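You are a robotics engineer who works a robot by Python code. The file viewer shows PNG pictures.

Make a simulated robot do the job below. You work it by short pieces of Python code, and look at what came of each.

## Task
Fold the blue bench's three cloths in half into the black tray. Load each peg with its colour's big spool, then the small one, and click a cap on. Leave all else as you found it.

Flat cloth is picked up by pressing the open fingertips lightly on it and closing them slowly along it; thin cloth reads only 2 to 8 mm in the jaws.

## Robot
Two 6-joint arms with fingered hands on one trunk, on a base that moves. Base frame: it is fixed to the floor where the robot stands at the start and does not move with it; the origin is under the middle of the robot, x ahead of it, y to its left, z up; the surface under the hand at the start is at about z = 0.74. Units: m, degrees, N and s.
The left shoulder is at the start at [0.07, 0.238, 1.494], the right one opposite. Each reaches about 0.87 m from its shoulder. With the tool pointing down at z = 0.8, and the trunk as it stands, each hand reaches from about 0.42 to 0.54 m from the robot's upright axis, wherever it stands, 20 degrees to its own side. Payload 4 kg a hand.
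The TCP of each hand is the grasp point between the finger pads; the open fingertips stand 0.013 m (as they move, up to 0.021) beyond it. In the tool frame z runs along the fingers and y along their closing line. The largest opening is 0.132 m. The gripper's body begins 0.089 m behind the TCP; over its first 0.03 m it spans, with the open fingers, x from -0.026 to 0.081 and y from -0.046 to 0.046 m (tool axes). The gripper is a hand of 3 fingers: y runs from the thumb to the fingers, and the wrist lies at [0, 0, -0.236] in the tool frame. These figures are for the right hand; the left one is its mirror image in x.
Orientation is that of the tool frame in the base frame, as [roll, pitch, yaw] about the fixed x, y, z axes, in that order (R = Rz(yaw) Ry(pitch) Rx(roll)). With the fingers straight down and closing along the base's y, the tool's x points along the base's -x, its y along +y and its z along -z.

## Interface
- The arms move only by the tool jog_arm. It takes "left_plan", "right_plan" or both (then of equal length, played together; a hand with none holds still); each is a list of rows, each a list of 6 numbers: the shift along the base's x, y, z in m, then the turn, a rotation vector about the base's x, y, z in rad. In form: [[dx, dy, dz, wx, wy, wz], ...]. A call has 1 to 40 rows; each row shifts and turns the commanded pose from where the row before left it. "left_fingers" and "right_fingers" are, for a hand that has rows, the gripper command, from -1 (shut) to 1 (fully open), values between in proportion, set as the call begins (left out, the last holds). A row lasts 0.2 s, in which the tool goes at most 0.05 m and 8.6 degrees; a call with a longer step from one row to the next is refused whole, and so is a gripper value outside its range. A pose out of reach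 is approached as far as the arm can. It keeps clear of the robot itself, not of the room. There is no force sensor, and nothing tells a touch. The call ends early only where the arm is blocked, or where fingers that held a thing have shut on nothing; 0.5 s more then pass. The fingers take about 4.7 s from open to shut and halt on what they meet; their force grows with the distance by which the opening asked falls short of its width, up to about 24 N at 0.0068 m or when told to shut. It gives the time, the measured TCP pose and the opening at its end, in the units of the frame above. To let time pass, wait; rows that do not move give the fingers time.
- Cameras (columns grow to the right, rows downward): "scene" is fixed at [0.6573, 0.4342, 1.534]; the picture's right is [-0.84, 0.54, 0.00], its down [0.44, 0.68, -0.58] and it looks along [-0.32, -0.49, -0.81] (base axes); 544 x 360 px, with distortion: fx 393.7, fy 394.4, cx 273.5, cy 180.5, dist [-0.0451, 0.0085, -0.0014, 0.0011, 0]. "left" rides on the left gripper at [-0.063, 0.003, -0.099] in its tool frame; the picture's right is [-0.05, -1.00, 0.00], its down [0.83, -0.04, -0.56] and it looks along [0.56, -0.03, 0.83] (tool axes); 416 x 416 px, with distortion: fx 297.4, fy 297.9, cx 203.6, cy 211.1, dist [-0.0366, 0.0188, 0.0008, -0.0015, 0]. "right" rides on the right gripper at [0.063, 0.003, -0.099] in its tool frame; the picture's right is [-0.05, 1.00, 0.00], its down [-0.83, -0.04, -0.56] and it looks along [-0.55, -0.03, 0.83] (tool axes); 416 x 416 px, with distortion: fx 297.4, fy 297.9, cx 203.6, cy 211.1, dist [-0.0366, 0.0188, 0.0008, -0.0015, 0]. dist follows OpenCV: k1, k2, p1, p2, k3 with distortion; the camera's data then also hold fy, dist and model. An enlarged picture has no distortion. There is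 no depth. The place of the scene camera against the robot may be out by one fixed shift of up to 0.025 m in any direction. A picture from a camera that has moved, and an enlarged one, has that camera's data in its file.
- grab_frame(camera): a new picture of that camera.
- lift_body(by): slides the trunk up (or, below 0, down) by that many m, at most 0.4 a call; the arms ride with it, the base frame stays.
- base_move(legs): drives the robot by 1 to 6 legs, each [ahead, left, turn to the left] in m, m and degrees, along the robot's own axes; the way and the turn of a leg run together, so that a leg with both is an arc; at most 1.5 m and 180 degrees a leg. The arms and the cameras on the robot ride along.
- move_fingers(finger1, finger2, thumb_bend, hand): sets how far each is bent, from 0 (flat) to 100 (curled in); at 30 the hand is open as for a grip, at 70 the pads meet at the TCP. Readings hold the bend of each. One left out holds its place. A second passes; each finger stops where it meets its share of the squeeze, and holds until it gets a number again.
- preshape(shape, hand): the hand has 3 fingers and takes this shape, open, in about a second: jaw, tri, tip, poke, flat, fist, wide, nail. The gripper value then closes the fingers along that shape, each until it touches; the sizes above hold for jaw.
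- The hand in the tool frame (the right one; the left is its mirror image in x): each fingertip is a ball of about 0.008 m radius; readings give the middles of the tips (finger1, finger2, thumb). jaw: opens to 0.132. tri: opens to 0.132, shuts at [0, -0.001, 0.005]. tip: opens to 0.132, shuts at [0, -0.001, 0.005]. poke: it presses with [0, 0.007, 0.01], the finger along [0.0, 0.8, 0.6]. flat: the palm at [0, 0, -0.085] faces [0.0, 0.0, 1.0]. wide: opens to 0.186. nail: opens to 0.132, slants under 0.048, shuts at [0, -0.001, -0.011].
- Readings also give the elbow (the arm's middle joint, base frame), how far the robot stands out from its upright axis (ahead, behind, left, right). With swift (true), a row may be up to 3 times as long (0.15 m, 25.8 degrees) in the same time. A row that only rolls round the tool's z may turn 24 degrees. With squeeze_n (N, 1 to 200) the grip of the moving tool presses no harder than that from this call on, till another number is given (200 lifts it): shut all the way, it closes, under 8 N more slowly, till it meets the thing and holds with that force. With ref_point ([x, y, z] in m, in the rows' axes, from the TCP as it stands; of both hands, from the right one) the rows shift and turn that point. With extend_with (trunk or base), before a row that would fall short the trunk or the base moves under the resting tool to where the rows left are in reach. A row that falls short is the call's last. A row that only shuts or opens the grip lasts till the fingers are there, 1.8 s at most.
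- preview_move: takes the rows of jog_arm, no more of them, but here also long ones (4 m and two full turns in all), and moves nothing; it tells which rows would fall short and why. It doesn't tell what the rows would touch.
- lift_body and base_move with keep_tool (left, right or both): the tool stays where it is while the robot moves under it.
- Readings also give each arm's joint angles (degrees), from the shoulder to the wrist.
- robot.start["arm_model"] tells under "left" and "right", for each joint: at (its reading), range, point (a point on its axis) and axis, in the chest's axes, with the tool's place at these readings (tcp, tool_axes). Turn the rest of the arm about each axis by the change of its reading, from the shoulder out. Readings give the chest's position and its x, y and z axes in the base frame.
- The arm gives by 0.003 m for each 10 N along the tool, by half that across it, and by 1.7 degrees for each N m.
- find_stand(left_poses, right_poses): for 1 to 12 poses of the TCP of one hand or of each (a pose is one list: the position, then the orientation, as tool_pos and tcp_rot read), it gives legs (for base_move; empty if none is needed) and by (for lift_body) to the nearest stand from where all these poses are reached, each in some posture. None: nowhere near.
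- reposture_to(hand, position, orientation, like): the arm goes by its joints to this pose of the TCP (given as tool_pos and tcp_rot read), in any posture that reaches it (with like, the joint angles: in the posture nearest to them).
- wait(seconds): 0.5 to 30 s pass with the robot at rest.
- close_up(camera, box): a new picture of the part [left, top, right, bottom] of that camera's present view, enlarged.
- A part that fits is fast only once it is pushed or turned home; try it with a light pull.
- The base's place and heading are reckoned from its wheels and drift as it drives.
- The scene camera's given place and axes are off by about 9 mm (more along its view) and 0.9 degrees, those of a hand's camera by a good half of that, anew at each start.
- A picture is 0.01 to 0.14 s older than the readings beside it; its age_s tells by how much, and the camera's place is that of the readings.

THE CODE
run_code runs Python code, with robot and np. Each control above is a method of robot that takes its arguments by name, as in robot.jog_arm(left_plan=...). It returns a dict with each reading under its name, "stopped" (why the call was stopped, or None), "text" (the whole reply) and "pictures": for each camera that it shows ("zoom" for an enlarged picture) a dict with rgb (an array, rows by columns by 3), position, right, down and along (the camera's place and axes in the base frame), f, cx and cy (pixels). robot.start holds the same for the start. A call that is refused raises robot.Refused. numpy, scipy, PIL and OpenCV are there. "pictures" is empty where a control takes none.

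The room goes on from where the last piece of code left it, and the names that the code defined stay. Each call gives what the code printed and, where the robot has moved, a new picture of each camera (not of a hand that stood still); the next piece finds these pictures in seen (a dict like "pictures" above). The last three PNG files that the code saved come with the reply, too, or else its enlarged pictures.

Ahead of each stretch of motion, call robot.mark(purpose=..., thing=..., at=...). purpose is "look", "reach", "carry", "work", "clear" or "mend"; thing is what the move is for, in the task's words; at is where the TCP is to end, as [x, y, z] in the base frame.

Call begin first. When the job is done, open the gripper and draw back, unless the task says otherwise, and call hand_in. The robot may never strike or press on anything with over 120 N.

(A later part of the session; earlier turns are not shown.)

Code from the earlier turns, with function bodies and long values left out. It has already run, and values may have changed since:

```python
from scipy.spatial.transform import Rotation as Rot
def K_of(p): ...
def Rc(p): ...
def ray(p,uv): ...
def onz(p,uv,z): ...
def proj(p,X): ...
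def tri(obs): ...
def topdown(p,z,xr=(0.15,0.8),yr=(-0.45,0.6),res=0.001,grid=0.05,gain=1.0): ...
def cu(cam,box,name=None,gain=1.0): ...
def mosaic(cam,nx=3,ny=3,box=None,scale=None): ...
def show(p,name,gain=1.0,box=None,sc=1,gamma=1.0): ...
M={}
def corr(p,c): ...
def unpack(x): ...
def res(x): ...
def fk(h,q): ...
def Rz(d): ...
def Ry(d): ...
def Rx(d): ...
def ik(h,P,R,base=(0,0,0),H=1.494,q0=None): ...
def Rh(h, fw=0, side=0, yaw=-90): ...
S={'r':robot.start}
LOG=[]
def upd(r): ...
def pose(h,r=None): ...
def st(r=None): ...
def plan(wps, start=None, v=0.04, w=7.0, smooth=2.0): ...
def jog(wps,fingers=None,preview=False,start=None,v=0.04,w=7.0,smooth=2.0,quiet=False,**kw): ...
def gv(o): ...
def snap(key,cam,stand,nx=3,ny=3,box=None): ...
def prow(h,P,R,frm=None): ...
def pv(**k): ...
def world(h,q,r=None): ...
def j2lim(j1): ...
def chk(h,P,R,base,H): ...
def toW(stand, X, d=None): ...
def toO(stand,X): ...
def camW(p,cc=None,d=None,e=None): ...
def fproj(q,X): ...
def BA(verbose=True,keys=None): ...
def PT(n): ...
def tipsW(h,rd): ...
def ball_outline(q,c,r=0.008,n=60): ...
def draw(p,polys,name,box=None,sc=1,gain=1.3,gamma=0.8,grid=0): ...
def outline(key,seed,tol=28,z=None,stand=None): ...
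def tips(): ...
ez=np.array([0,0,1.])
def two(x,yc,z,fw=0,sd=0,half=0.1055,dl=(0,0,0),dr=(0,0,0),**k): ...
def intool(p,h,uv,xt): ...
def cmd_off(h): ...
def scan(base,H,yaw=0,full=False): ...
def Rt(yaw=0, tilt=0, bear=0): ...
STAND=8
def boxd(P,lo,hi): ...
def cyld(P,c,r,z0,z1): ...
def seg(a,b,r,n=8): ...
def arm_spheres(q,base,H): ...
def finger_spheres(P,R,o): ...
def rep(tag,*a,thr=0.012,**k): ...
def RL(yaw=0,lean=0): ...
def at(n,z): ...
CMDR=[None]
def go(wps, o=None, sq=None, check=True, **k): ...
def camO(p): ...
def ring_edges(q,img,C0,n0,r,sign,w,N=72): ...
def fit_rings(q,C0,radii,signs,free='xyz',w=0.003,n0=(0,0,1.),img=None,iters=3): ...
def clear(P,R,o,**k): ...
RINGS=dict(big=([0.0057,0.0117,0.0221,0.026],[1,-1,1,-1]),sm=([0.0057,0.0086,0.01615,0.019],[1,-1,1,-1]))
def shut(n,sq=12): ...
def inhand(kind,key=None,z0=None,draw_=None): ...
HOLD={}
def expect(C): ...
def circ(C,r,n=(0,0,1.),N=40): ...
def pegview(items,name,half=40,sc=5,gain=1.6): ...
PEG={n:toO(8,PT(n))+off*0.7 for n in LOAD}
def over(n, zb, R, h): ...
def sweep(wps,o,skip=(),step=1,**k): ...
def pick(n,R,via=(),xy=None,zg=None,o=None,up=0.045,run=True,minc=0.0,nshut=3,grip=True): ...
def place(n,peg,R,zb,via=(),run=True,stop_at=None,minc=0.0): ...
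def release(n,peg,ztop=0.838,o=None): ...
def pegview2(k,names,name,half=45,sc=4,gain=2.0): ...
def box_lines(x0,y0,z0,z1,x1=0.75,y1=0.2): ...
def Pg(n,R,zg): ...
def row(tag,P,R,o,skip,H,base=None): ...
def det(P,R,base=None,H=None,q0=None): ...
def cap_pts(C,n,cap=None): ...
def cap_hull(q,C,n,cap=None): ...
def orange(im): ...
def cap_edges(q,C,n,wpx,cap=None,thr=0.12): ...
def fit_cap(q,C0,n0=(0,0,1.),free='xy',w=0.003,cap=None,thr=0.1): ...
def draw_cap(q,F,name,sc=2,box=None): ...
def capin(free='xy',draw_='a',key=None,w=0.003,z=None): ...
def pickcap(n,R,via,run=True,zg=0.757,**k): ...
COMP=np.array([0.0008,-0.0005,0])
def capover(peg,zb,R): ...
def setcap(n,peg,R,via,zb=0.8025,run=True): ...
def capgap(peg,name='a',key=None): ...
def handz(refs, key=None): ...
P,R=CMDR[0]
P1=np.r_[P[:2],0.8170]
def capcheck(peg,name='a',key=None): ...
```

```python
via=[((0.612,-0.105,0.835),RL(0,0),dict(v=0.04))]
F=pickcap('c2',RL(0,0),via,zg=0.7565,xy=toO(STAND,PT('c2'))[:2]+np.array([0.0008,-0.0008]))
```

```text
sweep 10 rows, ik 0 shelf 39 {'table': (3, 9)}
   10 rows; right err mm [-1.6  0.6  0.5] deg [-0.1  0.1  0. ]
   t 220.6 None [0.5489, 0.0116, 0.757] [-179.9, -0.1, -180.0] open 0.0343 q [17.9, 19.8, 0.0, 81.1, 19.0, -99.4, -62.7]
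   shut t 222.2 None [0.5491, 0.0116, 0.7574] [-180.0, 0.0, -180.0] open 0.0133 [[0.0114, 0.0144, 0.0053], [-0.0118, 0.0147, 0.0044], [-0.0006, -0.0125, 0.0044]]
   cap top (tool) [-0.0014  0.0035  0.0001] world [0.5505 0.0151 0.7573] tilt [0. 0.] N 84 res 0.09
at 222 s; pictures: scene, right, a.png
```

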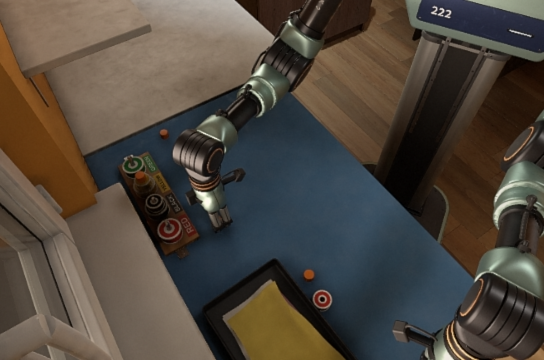

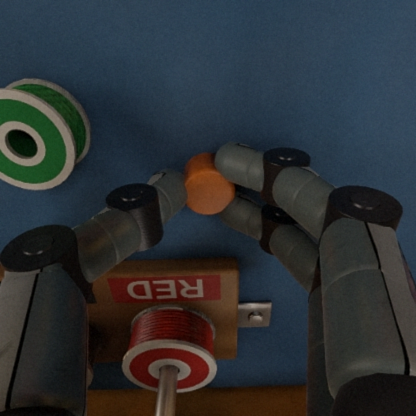

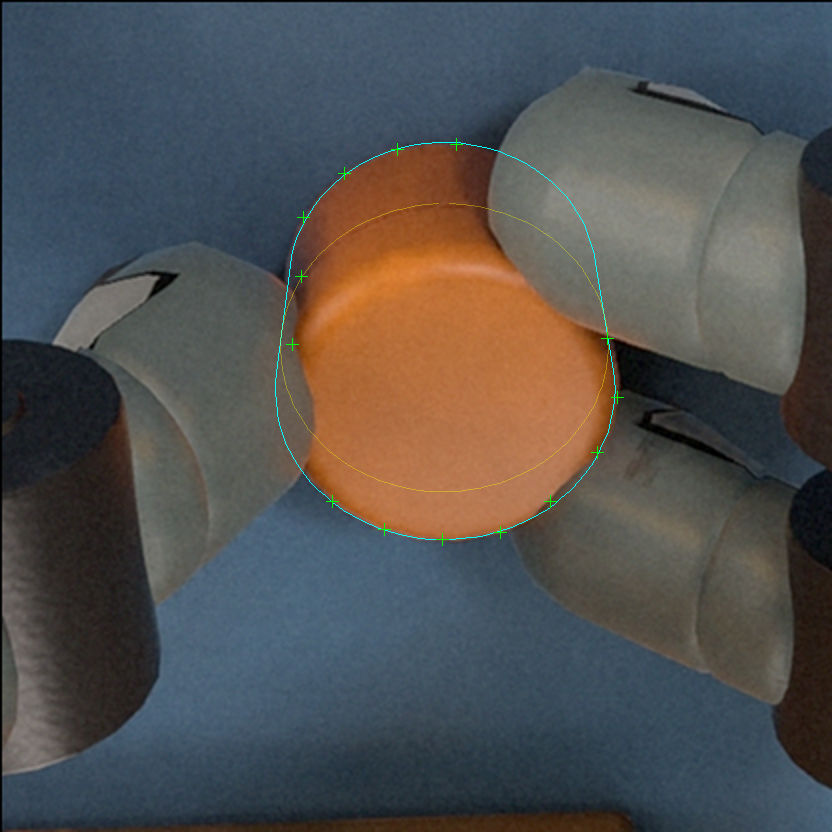

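```python
G=capin('xyt',draw_='a',w=0.0015);G2=capin('xyzt',draw_=None,w=0.0015)
p=snap('r35','right',STAND,1,1,[0,60,140,200]);q=camO(p)
H_=fit_rings(q,toO(STAND,PT('GS')),*RINGS['sm'],free='xyz',w=0.002);print(H_['C'],H_['N'],H_['med'],toO(STAND,PT('GS')))
```

```text
cap top (tool) [-0.0013  0.0038  0.0001] world [0.5504 0.0154 0.7573] tilt [-0.5  2. ] N 82 res 0.04
   cap top (tool) [-0.0025  0.0038  0.0012] world [0.5516 0.0154 0.7562] tilt [2.8 2. ] N 85 res 0.047
[ 0.5249 -0.0523  0.7604] [72, 58, 47, 46] 0.03137016268964102 [ 0.5246 -0.0522  0.7599]
at 222 s; pictures: a.png
```

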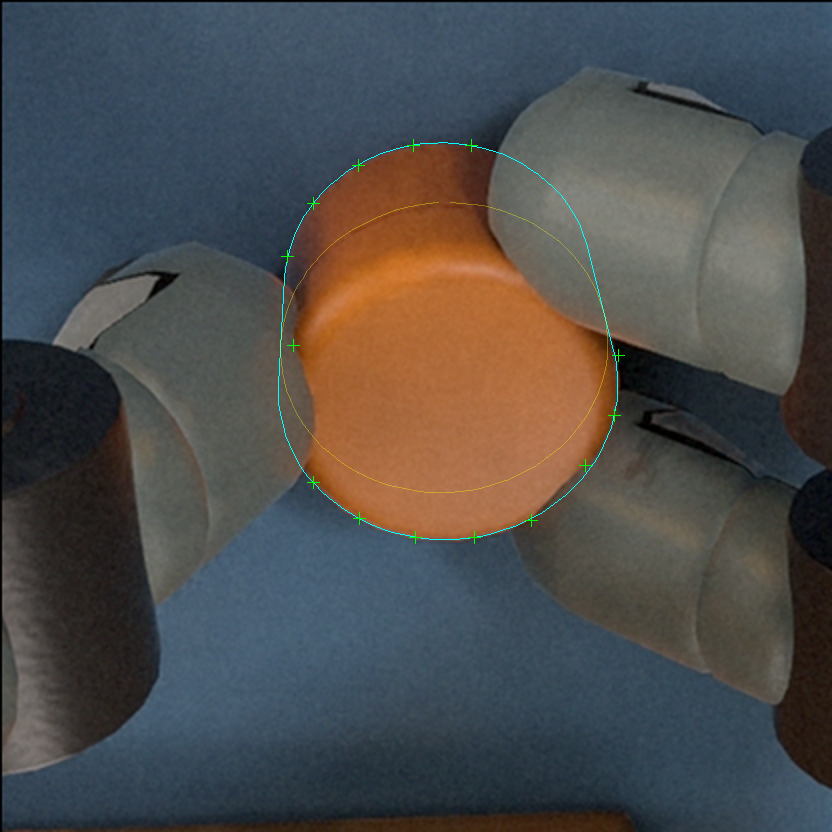

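```python
HOLD['C']=G['Ct'];HOLD['n']=G['nt']
def level(R):
    n=R@HOLD['n'];a=np.cross(n,ez);return Rot.from_rotvec(a).as_matrix()@R
R1=level(RL(0,0));print(Rot.from_matrix(R1).as_euler('xyz',degrees=True))
P0,R0=CMDR[0]
via=[(P0+np.array([0.002,-0.003,0.028]),R0,dict(v=0.02)),((0.607,-0.048,0.834),R1,dict(v=0.035))]
setcap('c2','pK',R1,via)
F=capin('xyt',key='k1',w=0.0015)
```

```text
[ 178.0332   -0.493  -179.9915]
   sweep 11 rows, ik 0 shelf 77 {}
   11 rows; right err mm [-0.8  0.8  0.9] deg [-0.07  0.21 -0.41]
   t 224.7 None [0.6495, -0.0834, 0.8204] [178.1, -0.7, 179.6] open 0.0133 q [33.3, 33.4, 0.0, 60.7, 29.7, -97.9, -74.7]
   cap top (tool) [-0.0009  0.0038  0.0001] world [ 0.6505 -0.0796  0.8204] tilt [-1.4  1.9] N 82 res 0.042
at 225 s; pictures: scene, right, a.png
```

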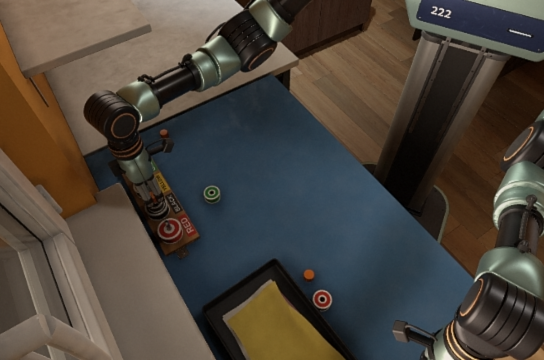

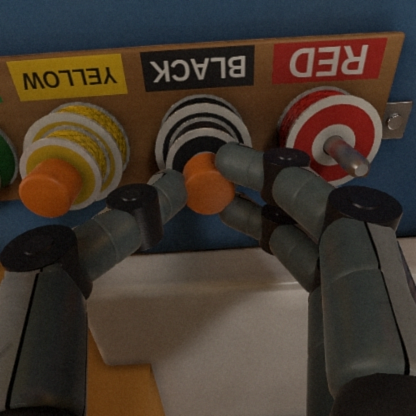

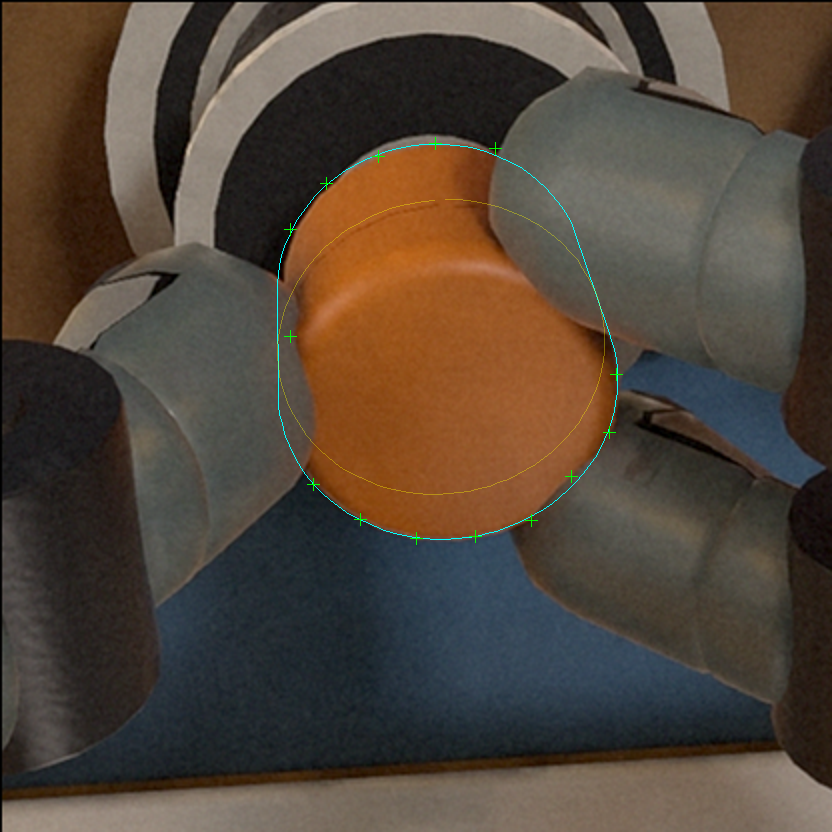

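```python
def presscap(peg,refs,depth=0.010,pull=0.0017):
    P,R=CMDR[0];z0=pose('right')[0][2]
    robot.mark(purpose='work',thing='cap',at=(P-ez*0.005).round(3).tolist())
    go([(P-ez*depth,R,dict(v=0.0025))],smooth=1.0)
    z1=pose('right')[0][2];s1=handz(refs) if refs else None
    F=capin('xy',draw_='b',w=0.002)
    print('   went in mm',round((z0-z1)*1e3,1),'force ~',round((z1-CMDR[0][0][2]-0.0005)/0.0003),'N')
    assert z0-z1>0.0042,'not home'
    P1=np.r_[P[:2],z1+pull]
    go([(P1,R,dict(v=0.003))],smooth=1.0)
    z2=pose('right')[0][2];s2=handz(refs) if refs else None
    F=capin('xy',draw_='a',w=0.002)
    print('   pull: aim +',pull*1e3,'mm, hand rose',round((z2-z1)*1e3,1),'seen',None if not refs else np.round((np.array(s2)-s1)*1e3,1))
presscap('pK',[('pR','big')])
```

```text
5 rows; right err mm [-0.6  0.6  5.3] deg [ 0.03 -0.09 -0.41]
   t 226.1 None [0.6497, -0.0836, 0.8148] [178.0, -0.4, 179.6] open 0.014 q [33.4, 33.1, 0.0, 59.4, 29.4, -96.6, -75.3]
     pR [ 0.6507 -0.0097  0.7761] [60, 46, 44] 0.045
   hand z told 0.8148 seen [0.815] cmd 0.8095
   cap top (tool) [-0.0014  0.0036  0.0001] world [ 0.6512 -0.08    0.8148] tilt [-0.1 -0. ] N 84 res 0.227
   went in mm 5.6 force ~ 16 N
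   4 rows; right err mm [-0.8  0.9  1. ] deg [-0.07  0.11 -0.41]
   t 227.4 None [0.6495, -0.0833, 0.8175] [178.1, -0.6, 179.6] open 0.014 q [33.3, 33.2, 0.0, 60.3, 29.6, -97.4, -74.9]
     pR [ 0.6505 -0.0095  0.7763] [60, 46, 45] 0.047
   hand z told 0.8175 seen [0.8175] cmd 0.8165
   cap top (tool) [-0.0011  0.0036  0.0001] world [ 0.6506 -0.0797  0.8175] tilt [0.1 0.1] N 79 res 0.097
   pull: aim + 1.7 mm, hand rose 2.7 seen [2.5]
at 227 s; pictures: scene, b.png, a.png
```

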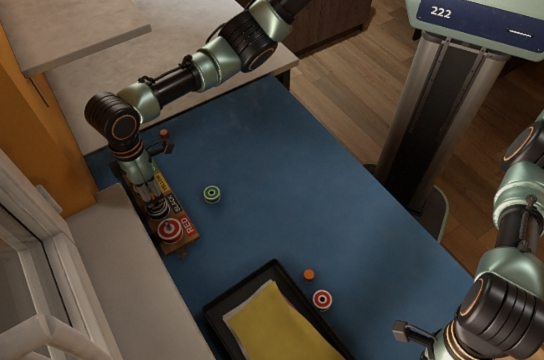

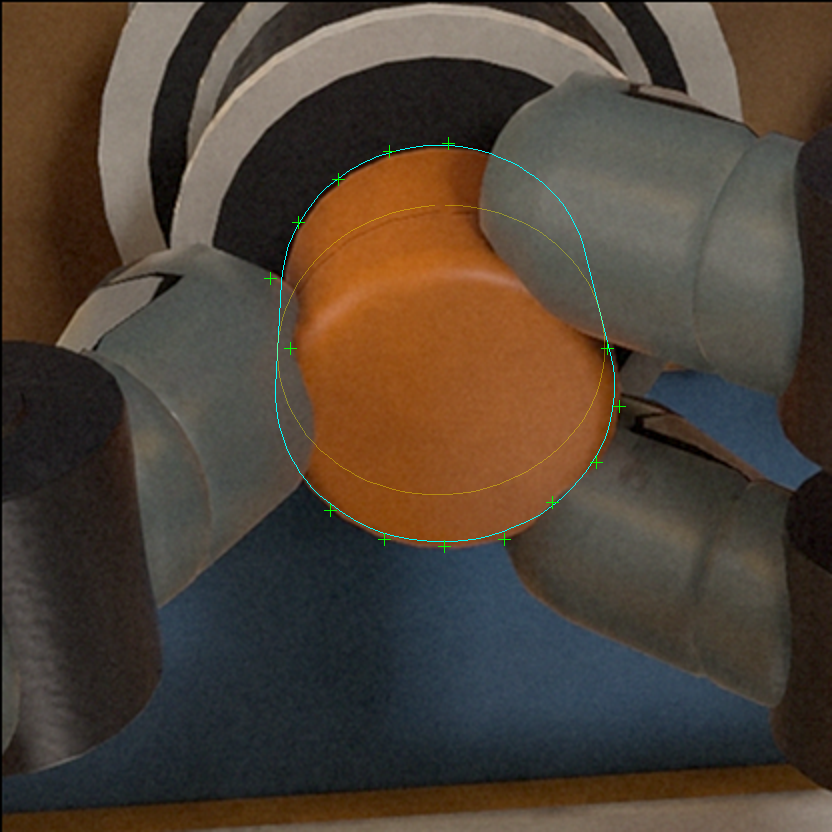

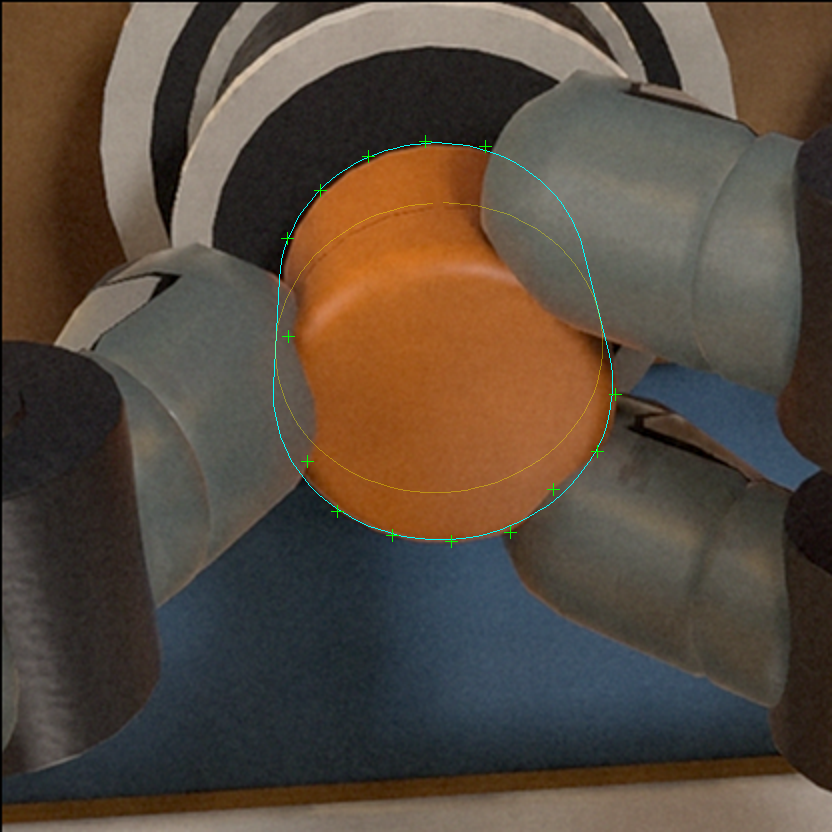

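```python
p=mosaic('right',1,1,box=[5,100,135,230]);q=camO(p)
rs,sg=RINGS['sm']
G=fit_rings(q,np.r_[PEG['pY'][:2],0.7961],rs[2:],sg[2:],free='xy',w=0.0012);print(G['C'],G['N'],G['med'])
pl=[]
for z,col in((0.8135,'cyan'),(0.8155,'lime')):
    pl.append((cap_hull(q,np.r_[PEG['pY'][:2],z],ez)[0],col))
a=np.linspace(0,2*np.pi,80)
pl.append((fproj(q,G['C']+0.019*np.c_[np.cos(a),np.sin(a),0*a]),'red'))
draw(q,pl,'a',sc=2.5);show(p,'b',1.5,sc=2.5)
```

```text
[ 0.6504 -0.1498  0.7961] [53, 46] 0.039419335387001764
at 227 s; pictures: a.png, b.png
```

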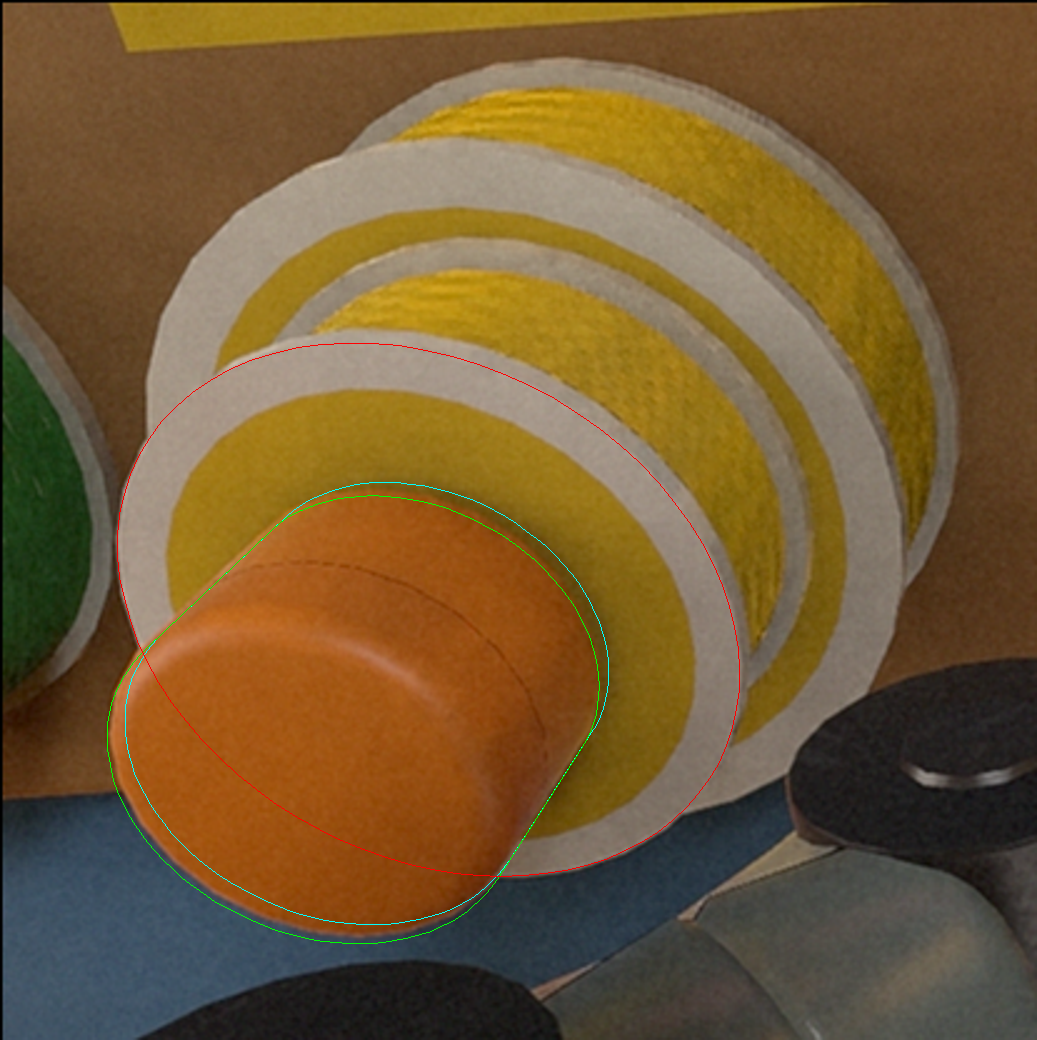

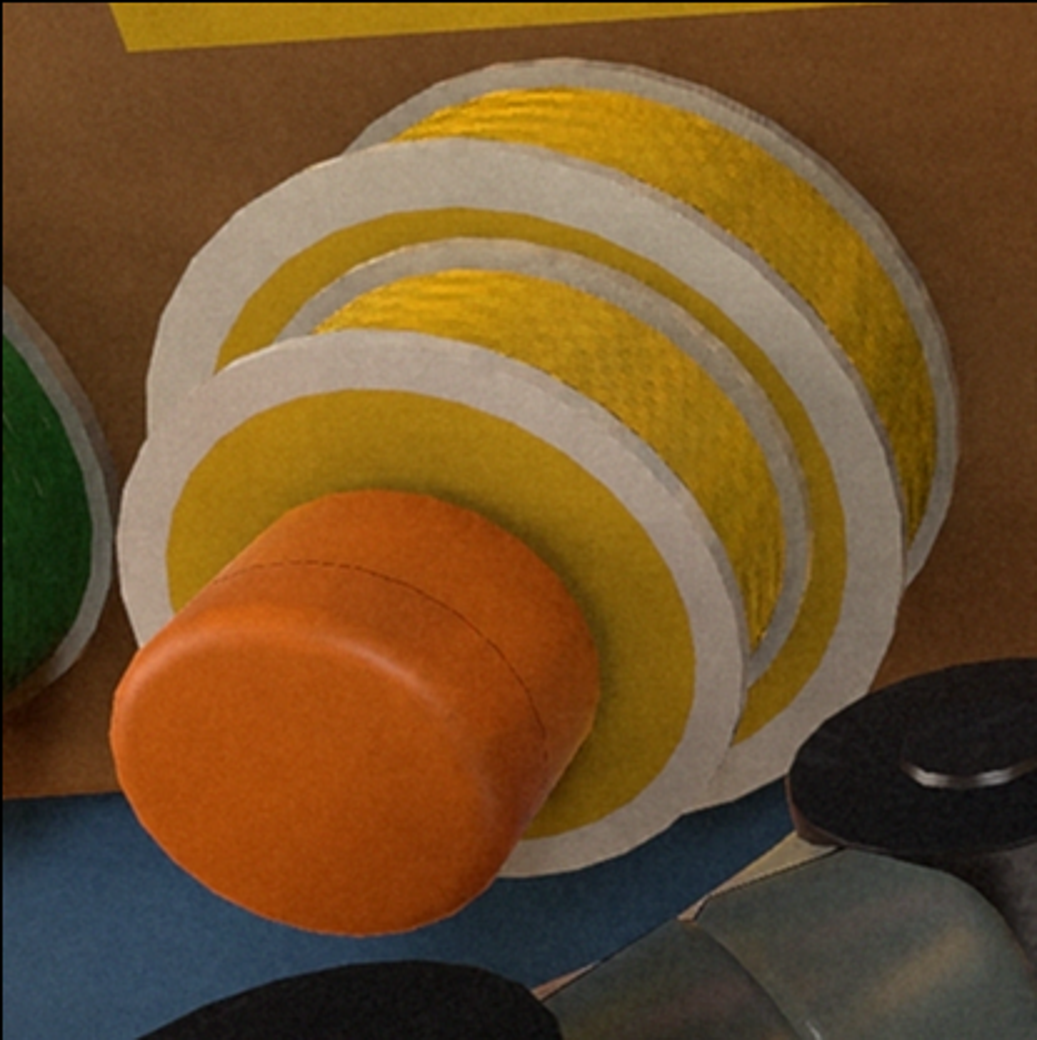

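```python
P,R=CMDR[0]
robot.mark(purpose='work',thing='cap',at=[round(P[0],3),round(P[1],3),0.815])
go([(np.r_[P[:2],0.8265],R,dict(v=0.006)),(np.r_[P[:2],0.8265],R,dict(n=0.6)),(np.r_[P[:2],0.8175],R,dict(v=0.005)),(np.r_[P[:2],0.8058],R,dict(v=0.003))],smooth=1.0)
z1=pose('right')[0][2];s1=handz([('pR','big')]);F=capin('xy',draw_='b',w=0.002)
print('force ~',round((z1-CMDR[0][0][2]-0.0008)/0.0003),S['r']['right_fingertips'])
```

```text
9 rows; right err mm [-0.8  0.6  7.7] deg [-0.07 -0.09 -0.41]
   t 229.6 None [0.6495, -0.0836, 0.8135] [178.1, -0.4, 179.6] open 0.0143 q [33.6, 32.9, 0.0, 58.9, 29.1, -96.3, -75.4]
     pR [ 0.6506 -0.0096  0.7761] [60, 46, 41] 0.042
   hand z told 0.8135 seen [0.8137] cmd 0.8058
   cap top (tool) [-0.0013  0.0034  0.0001] world [ 0.6509 -0.0802  0.8135] tilt [-0.1  0.1] N 87 res 0.279
force ~ 23 [[0.0121, 0.0137, 0.0031], [-0.0116, 0.0136, 0.0039], [0.0003, -0.0125, 0.0029]]
at 230 s; pictures: scene, right, b.png
```

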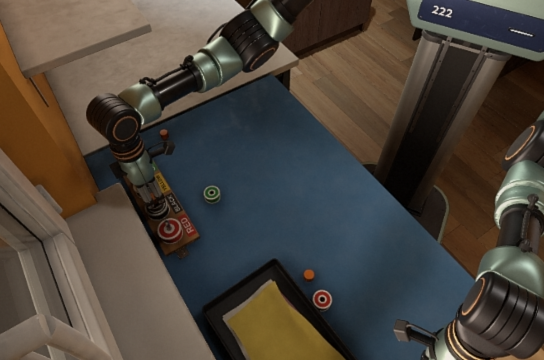

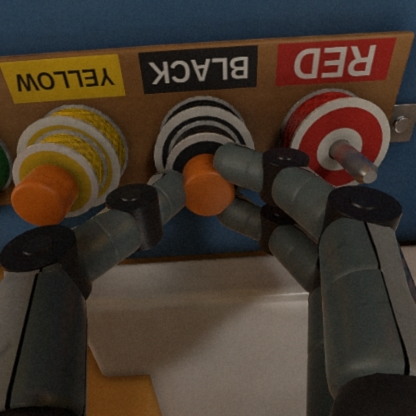

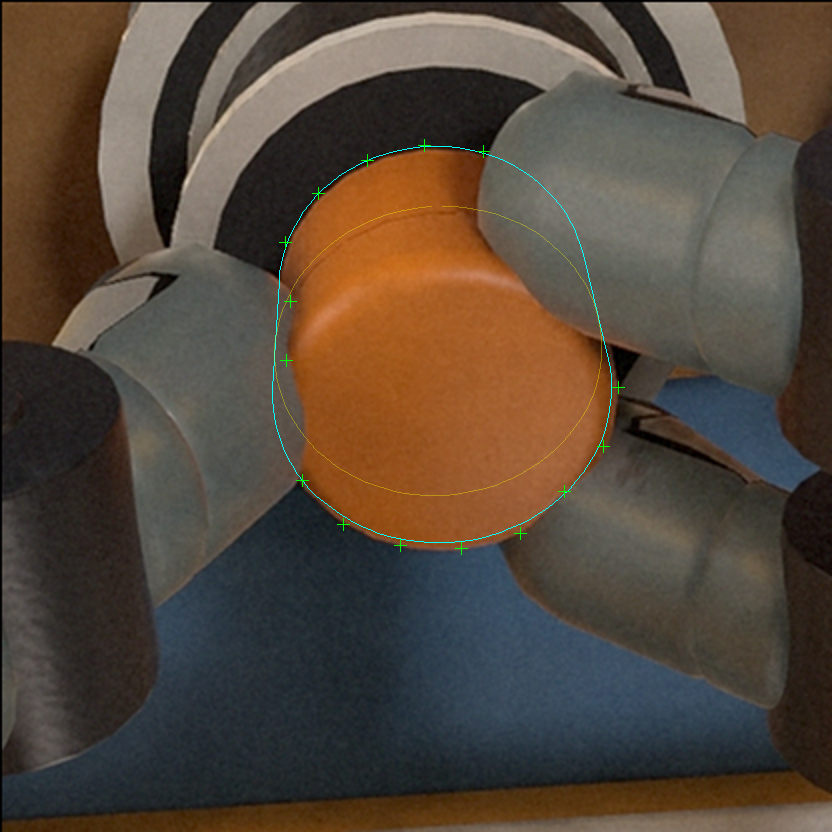

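```python
P,R=CMDR[0]
robot.mark(purpose='work',thing='cap',at=[round(P[0],3),round(P[1],3),0.816])
go([(np.r_[P[:2],0.8160],R,dict(v=0.004))],smooth=1.0)
z2=pose('right')[0][2];s2=handz([('pR','big')]);F=capin('xy',draw_='a',w=0.002)
```

```text
4 rows; right err mm [-0.9  0.6 -1.3] deg [-0.07  0.31 -0.41]
   t 230.6 None [0.6494, -0.0836, 0.8147] [178.1, -0.8, 179.6] open 0.014 q [33.4, 33.1, 0.0, 59.8, 29.4, -97.2, -75.1]
     pR [ 0.6507 -0.0098  0.7763] [60, 45, 41] 0.05
   hand z told 0.8147 seen [0.8147] cmd 0.816
   cap top (tool) [-0.0013  0.0032  0.0001] world [ 0.6507 -0.0804  0.8147] tilt [0.3 0.1] N 80 res 0.105
at 231 s; pictures: scene, a.png
```

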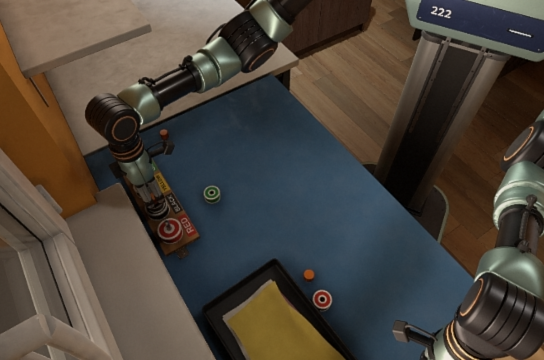

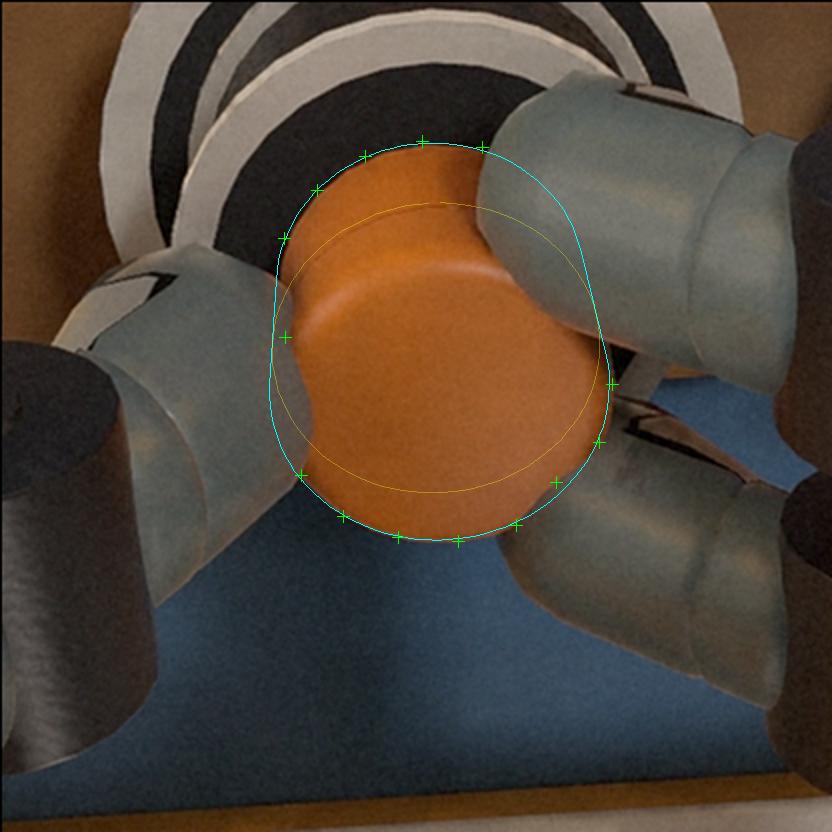

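```python
release('c2','pK',ztop=0.836,o=0.034)
capcheck('pK','c',key='k4')
via=[((0.605,-0.072,0.835),RL(-15,4),dict(v=0.035))]
F=pick('GS',RL(-50,12),via=via,xy=(0.5254,-0.0528),zg=0.757,o=0.048,nshut=2)
```

```text
sweep 6 rows, ik 0 shelf 76 {}
   6 rows; right err mm [-0.5  0.2  1. ] deg [-0.07  0.11 -0.41]
   t 233.1 None [0.6498, -0.084, 0.837] [178.1, -0.6, 179.6] open 0.0353 q [33.6, 34.3, 0.0, 62.9, 30.5, -100.2, -74.0]
   cap top [ 0.6496 -0.0804  0.8173] [-0.0012 -0.0005  0.0098] 120 0.116
   sweep 12 rows, ik 0 shelf 78 {'table': (1, 11)}
   12 rows; right err mm [-1.   0.9  0.6] deg [ 0.36  0.04 -0.16]
   t 236.0 None [0.5237, -0.0511, 0.7575] [179.8, 11.7, 129.8] open 0.0483 q [5.7, 23.7, 0.0, 95.3, 12.3, -98.5, -9.2]
   shut t 237.6 None [0.5238, -0.051, 0.7576] [179.8, 11.7, 129.8] open 0.0311 [[0.0124, 0.0228, 0.0044], [-0.0118, 0.0228, 0.0055], [0.0003, -0.0241, 0.0043]]
   in hand: top centre (tool) [-0.0022  0.002  -0.0024] world [ 0.5264 -0.051   0.7604] tilt deg [0.2 0.6] N [72, 72, 72, 63] res 0.042
at 238 s; pictures: scene, right, b.png, c.png, a.png
```

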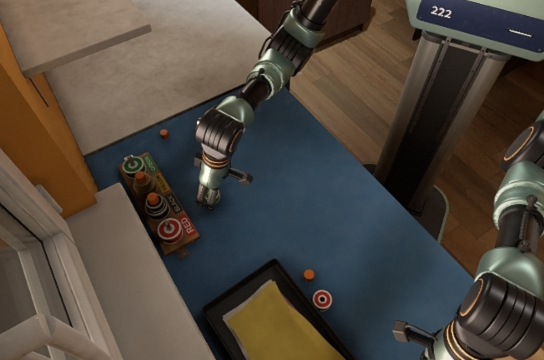

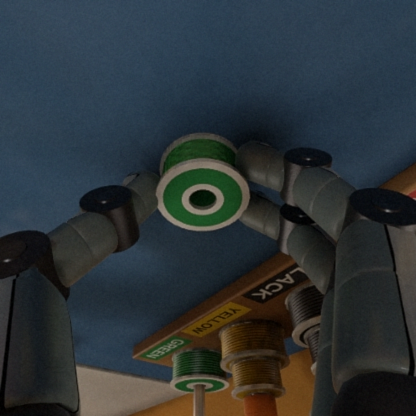

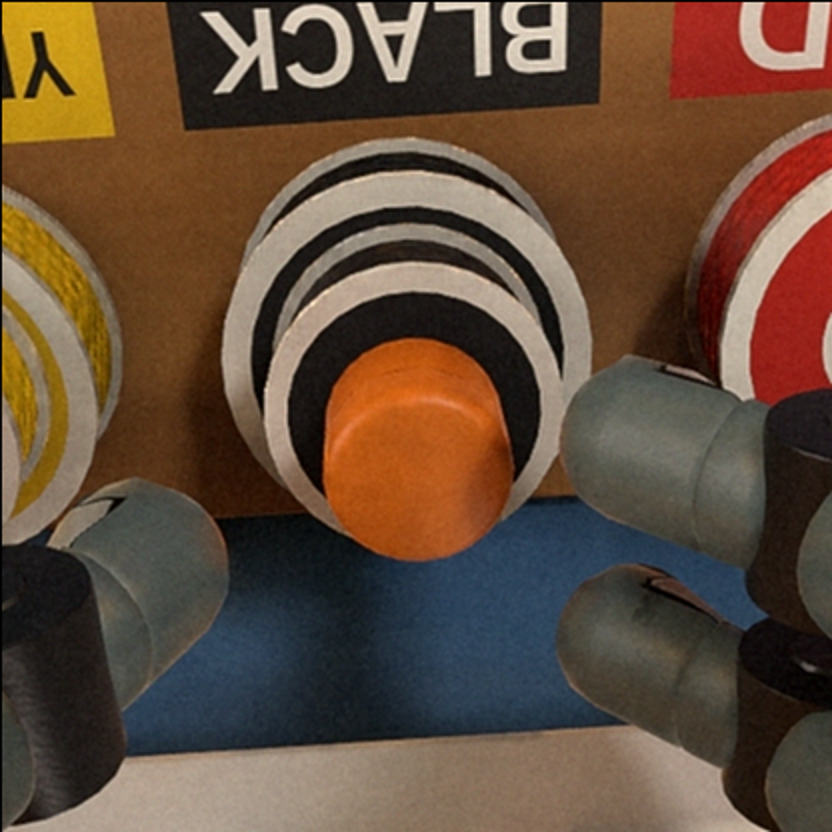

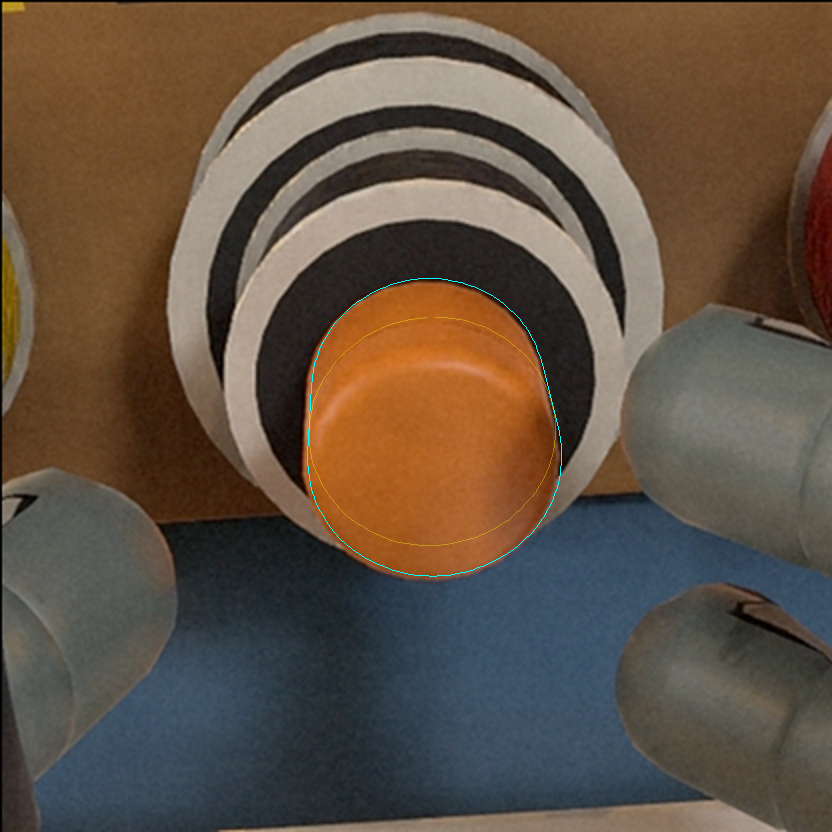

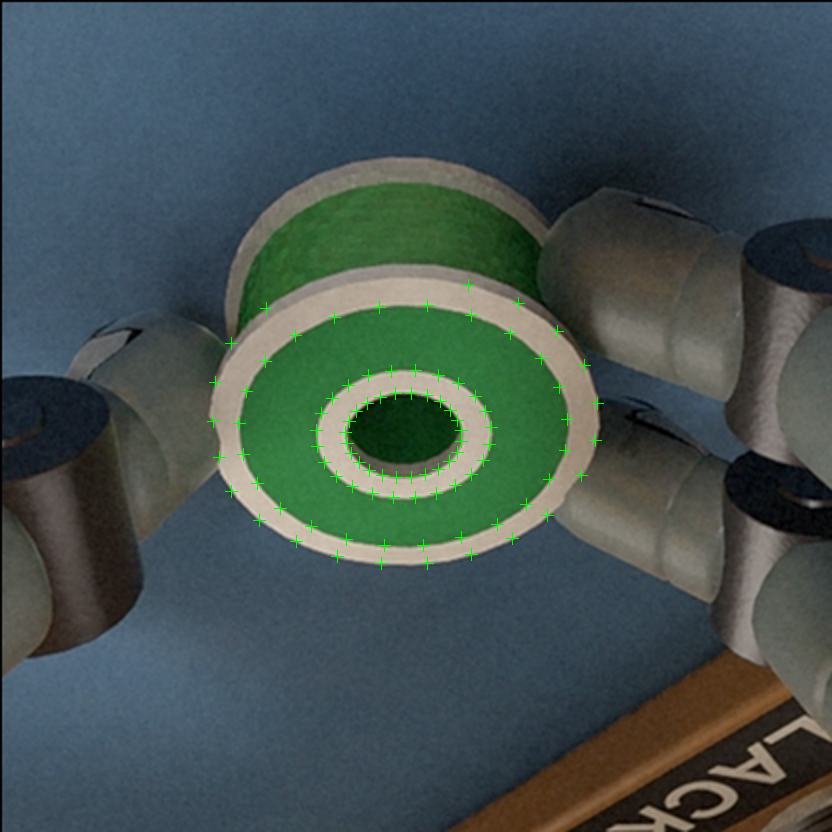

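```python
P0,R0=CMDR[0]
via=[(P0+np.array([0.001,-0.004,0.028]),R0,dict(v=0.02)),((0.592,-0.185,0.835),RL(-82,12),dict(v=0.038))]
PEG['pG']=np.array([0.6516,-0.2203,0.8075])
_over=over
def over(n,zb,R,h): return _over(n,zb,R,h)+np.array([0.0006,-0.0005,0])
def capover(peg,zb,R): return _over(peg,zb,R,0.017)+COMP
place('GS','pG',RL(-90,12),0.7788,via=via,run=False)
place('GS','pG',RL(-90,12),0.7788,via=via)
```

```text
sweep 15 rows, ik 0 shelf 20 {'table': (8, 0)}
   sweep 15 rows, ik 0 shelf 20 {'table': (8, 0)}
   15 rows; right err mm [-0.8  0.8  1.1] deg [-0.2   0.1  -0.12]
   t 240.9 None [0.6496, -0.2182, 0.7971] [-179.9, 12.2, 89.9] open 0.0311 q [29.2, 40.3, 0.0, 54.8, 22.4, -92.6, 8.2]
   in hand: top centre (tool) [-0.0013  0.002  -0.0027] world [ 0.6516 -0.2189  0.8   ] tilt deg [0.7 0.5] N [52, 57, 71, 48] res 0.056
   top vs peg [ 0.      0.0014 -0.0075]
at 241 s; pictures: scene, right, a.png
```

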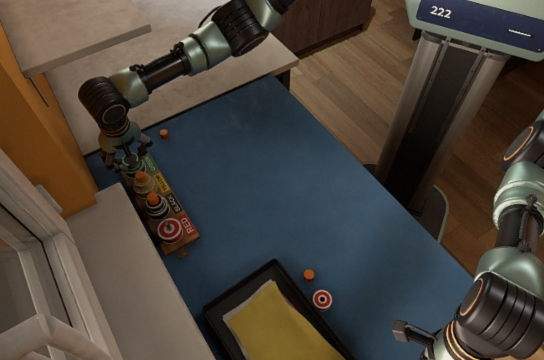

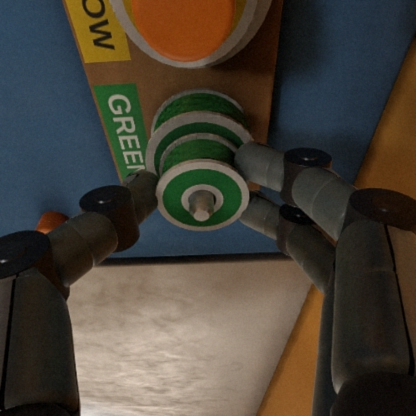

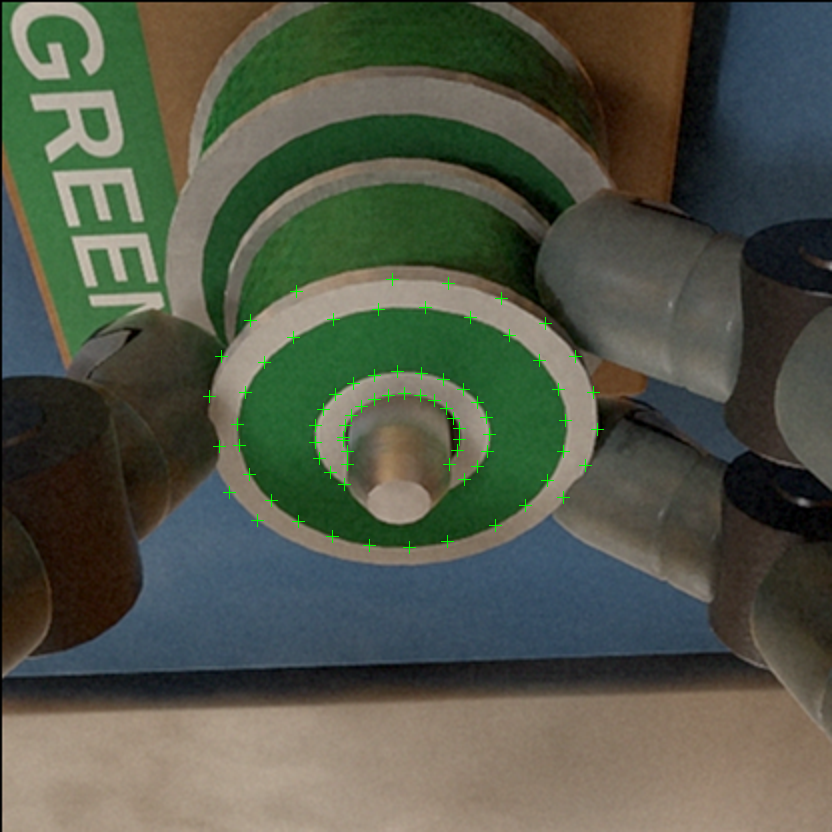

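```python
release('GS','pG',ztop=0.829)
p=snap('r36','right',STAND,3,3,None)
R=RL(-90,12);Cc=np.array([0.5412,-0.2933])+np.array([0.0008,-0.0008])
Pc=np.r_[Cc,0.757-0.005]-R@np.array([0,0,0.005]);print(Pc)
wps=[((0.60,-0.21,0.826),RL(-90,13),dict(v=0.035)),((0.552,-0.212,0.79),RL(-90,14),dict(v=0.03)),((Pc[0],-0.232,0.763),RL(-90,14),dict(v=0.025)),(Pc+np.array([0,0.03,0.0015]),R,dict(v=0.02)),(Pc,R,dict(v=0.012))]
sweep(wps,0.036,skip=('c1',),smooth=1.5)
for w in wps: rep('',np.array(w[0]),w[1],0.036)
```

```text
sweep 6 rows, ik 0 shelf 22 {}
   6 rows; right err mm [-0.8  0.5  0.8] deg [ 0.2  -0.1  -0.08]
   t 243.2 None [0.6496, -0.2185, 0.8298] [179.9, 11.8, 89.9] open 0.0416 q [28.6, 42.9, 0.0, 60.4, 25.1, -97.3, 9.4]
   on peg [ 0.6521 -0.2202  0.7963] [ 0.0005  0.0001 -0.0112] [38, 57, 72, 57] 0.057
[ 0.542  -0.2931  0.7569]
   sweep 11 rows, ik 0 shelf 17 {'table': (1, 10)}
 q [  14.4   47.3   77.    33.3 -100.    19. ] e 0.0 shelf 22 {}
 q [  2.   49.4  85.9  36.8 -95.8  26.5] e 0.0 shelf 40 {}
 q [ -1.9  50.1  83.7  37.8 -90.3  26. ] e 0.0 shelf 45 {'table': 7}
 q [ -5.7  55.3  80.8  45.2 -84.   24.1] e 0.0 shelf 24 {'table': 3}
 q [ -8.4  58.7  78.   49.3 -79.9  22.1] e 0.0 shelf 18 {'table': 1, 'c1': 6}
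at 243 s; pictures: scene, right, b.png
```

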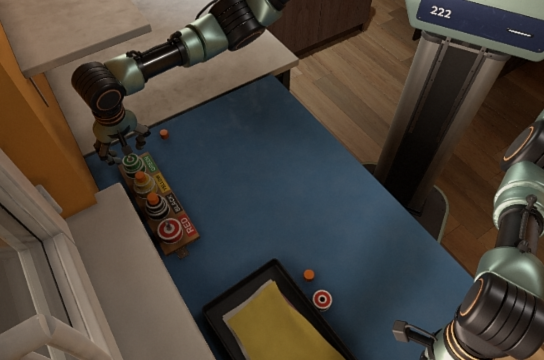

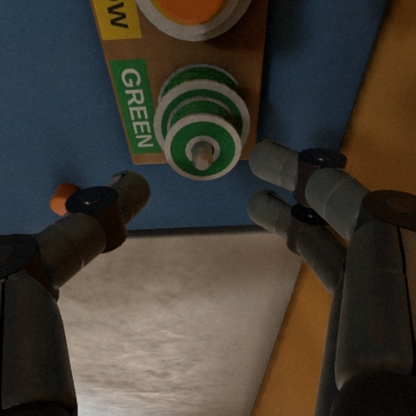

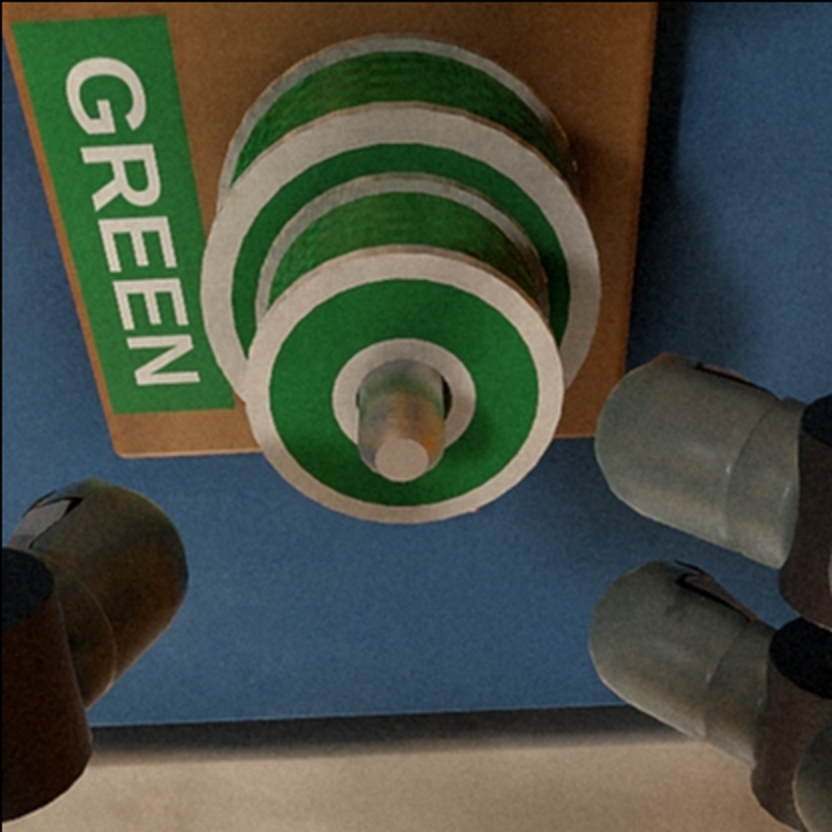

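```python
robot.mark(purpose='reach',thing='cap',at=Pc.round(3).tolist())
go(wps[:-1],o=0.036,smooth=1.5)
p=mosaic('right',1,1,box=[143,165,263,285]);q=camO(p)
F=fit_cap(q,np.array([0.5412,-0.2933,0.7573]),free='xy',w=0.003);print(F['C'],F['N'],F['med']);draw_cap(q,F,'a',sc=1.5)
s=mosaic('scene',1,1,box=[60,0,260,140]);show(s,'b',1.5,sc=2)
```

```text
8 rows; right err mm [-1.   1.1  1.3] deg [ 0.1   0.2  -0.34]
   t 245.3 None [0.541, -0.262, 0.7597] [-179.8, 11.9, 89.7] open 0.0353 q [-5.0, 55.0, 0.0, 81.5, 45.0, -85.1, 25.0]
[ 0.5415 -0.2942  0.7573] 120 0.07282181182391566
at 245 s; pictures: scene, right, a.png, b.png
```

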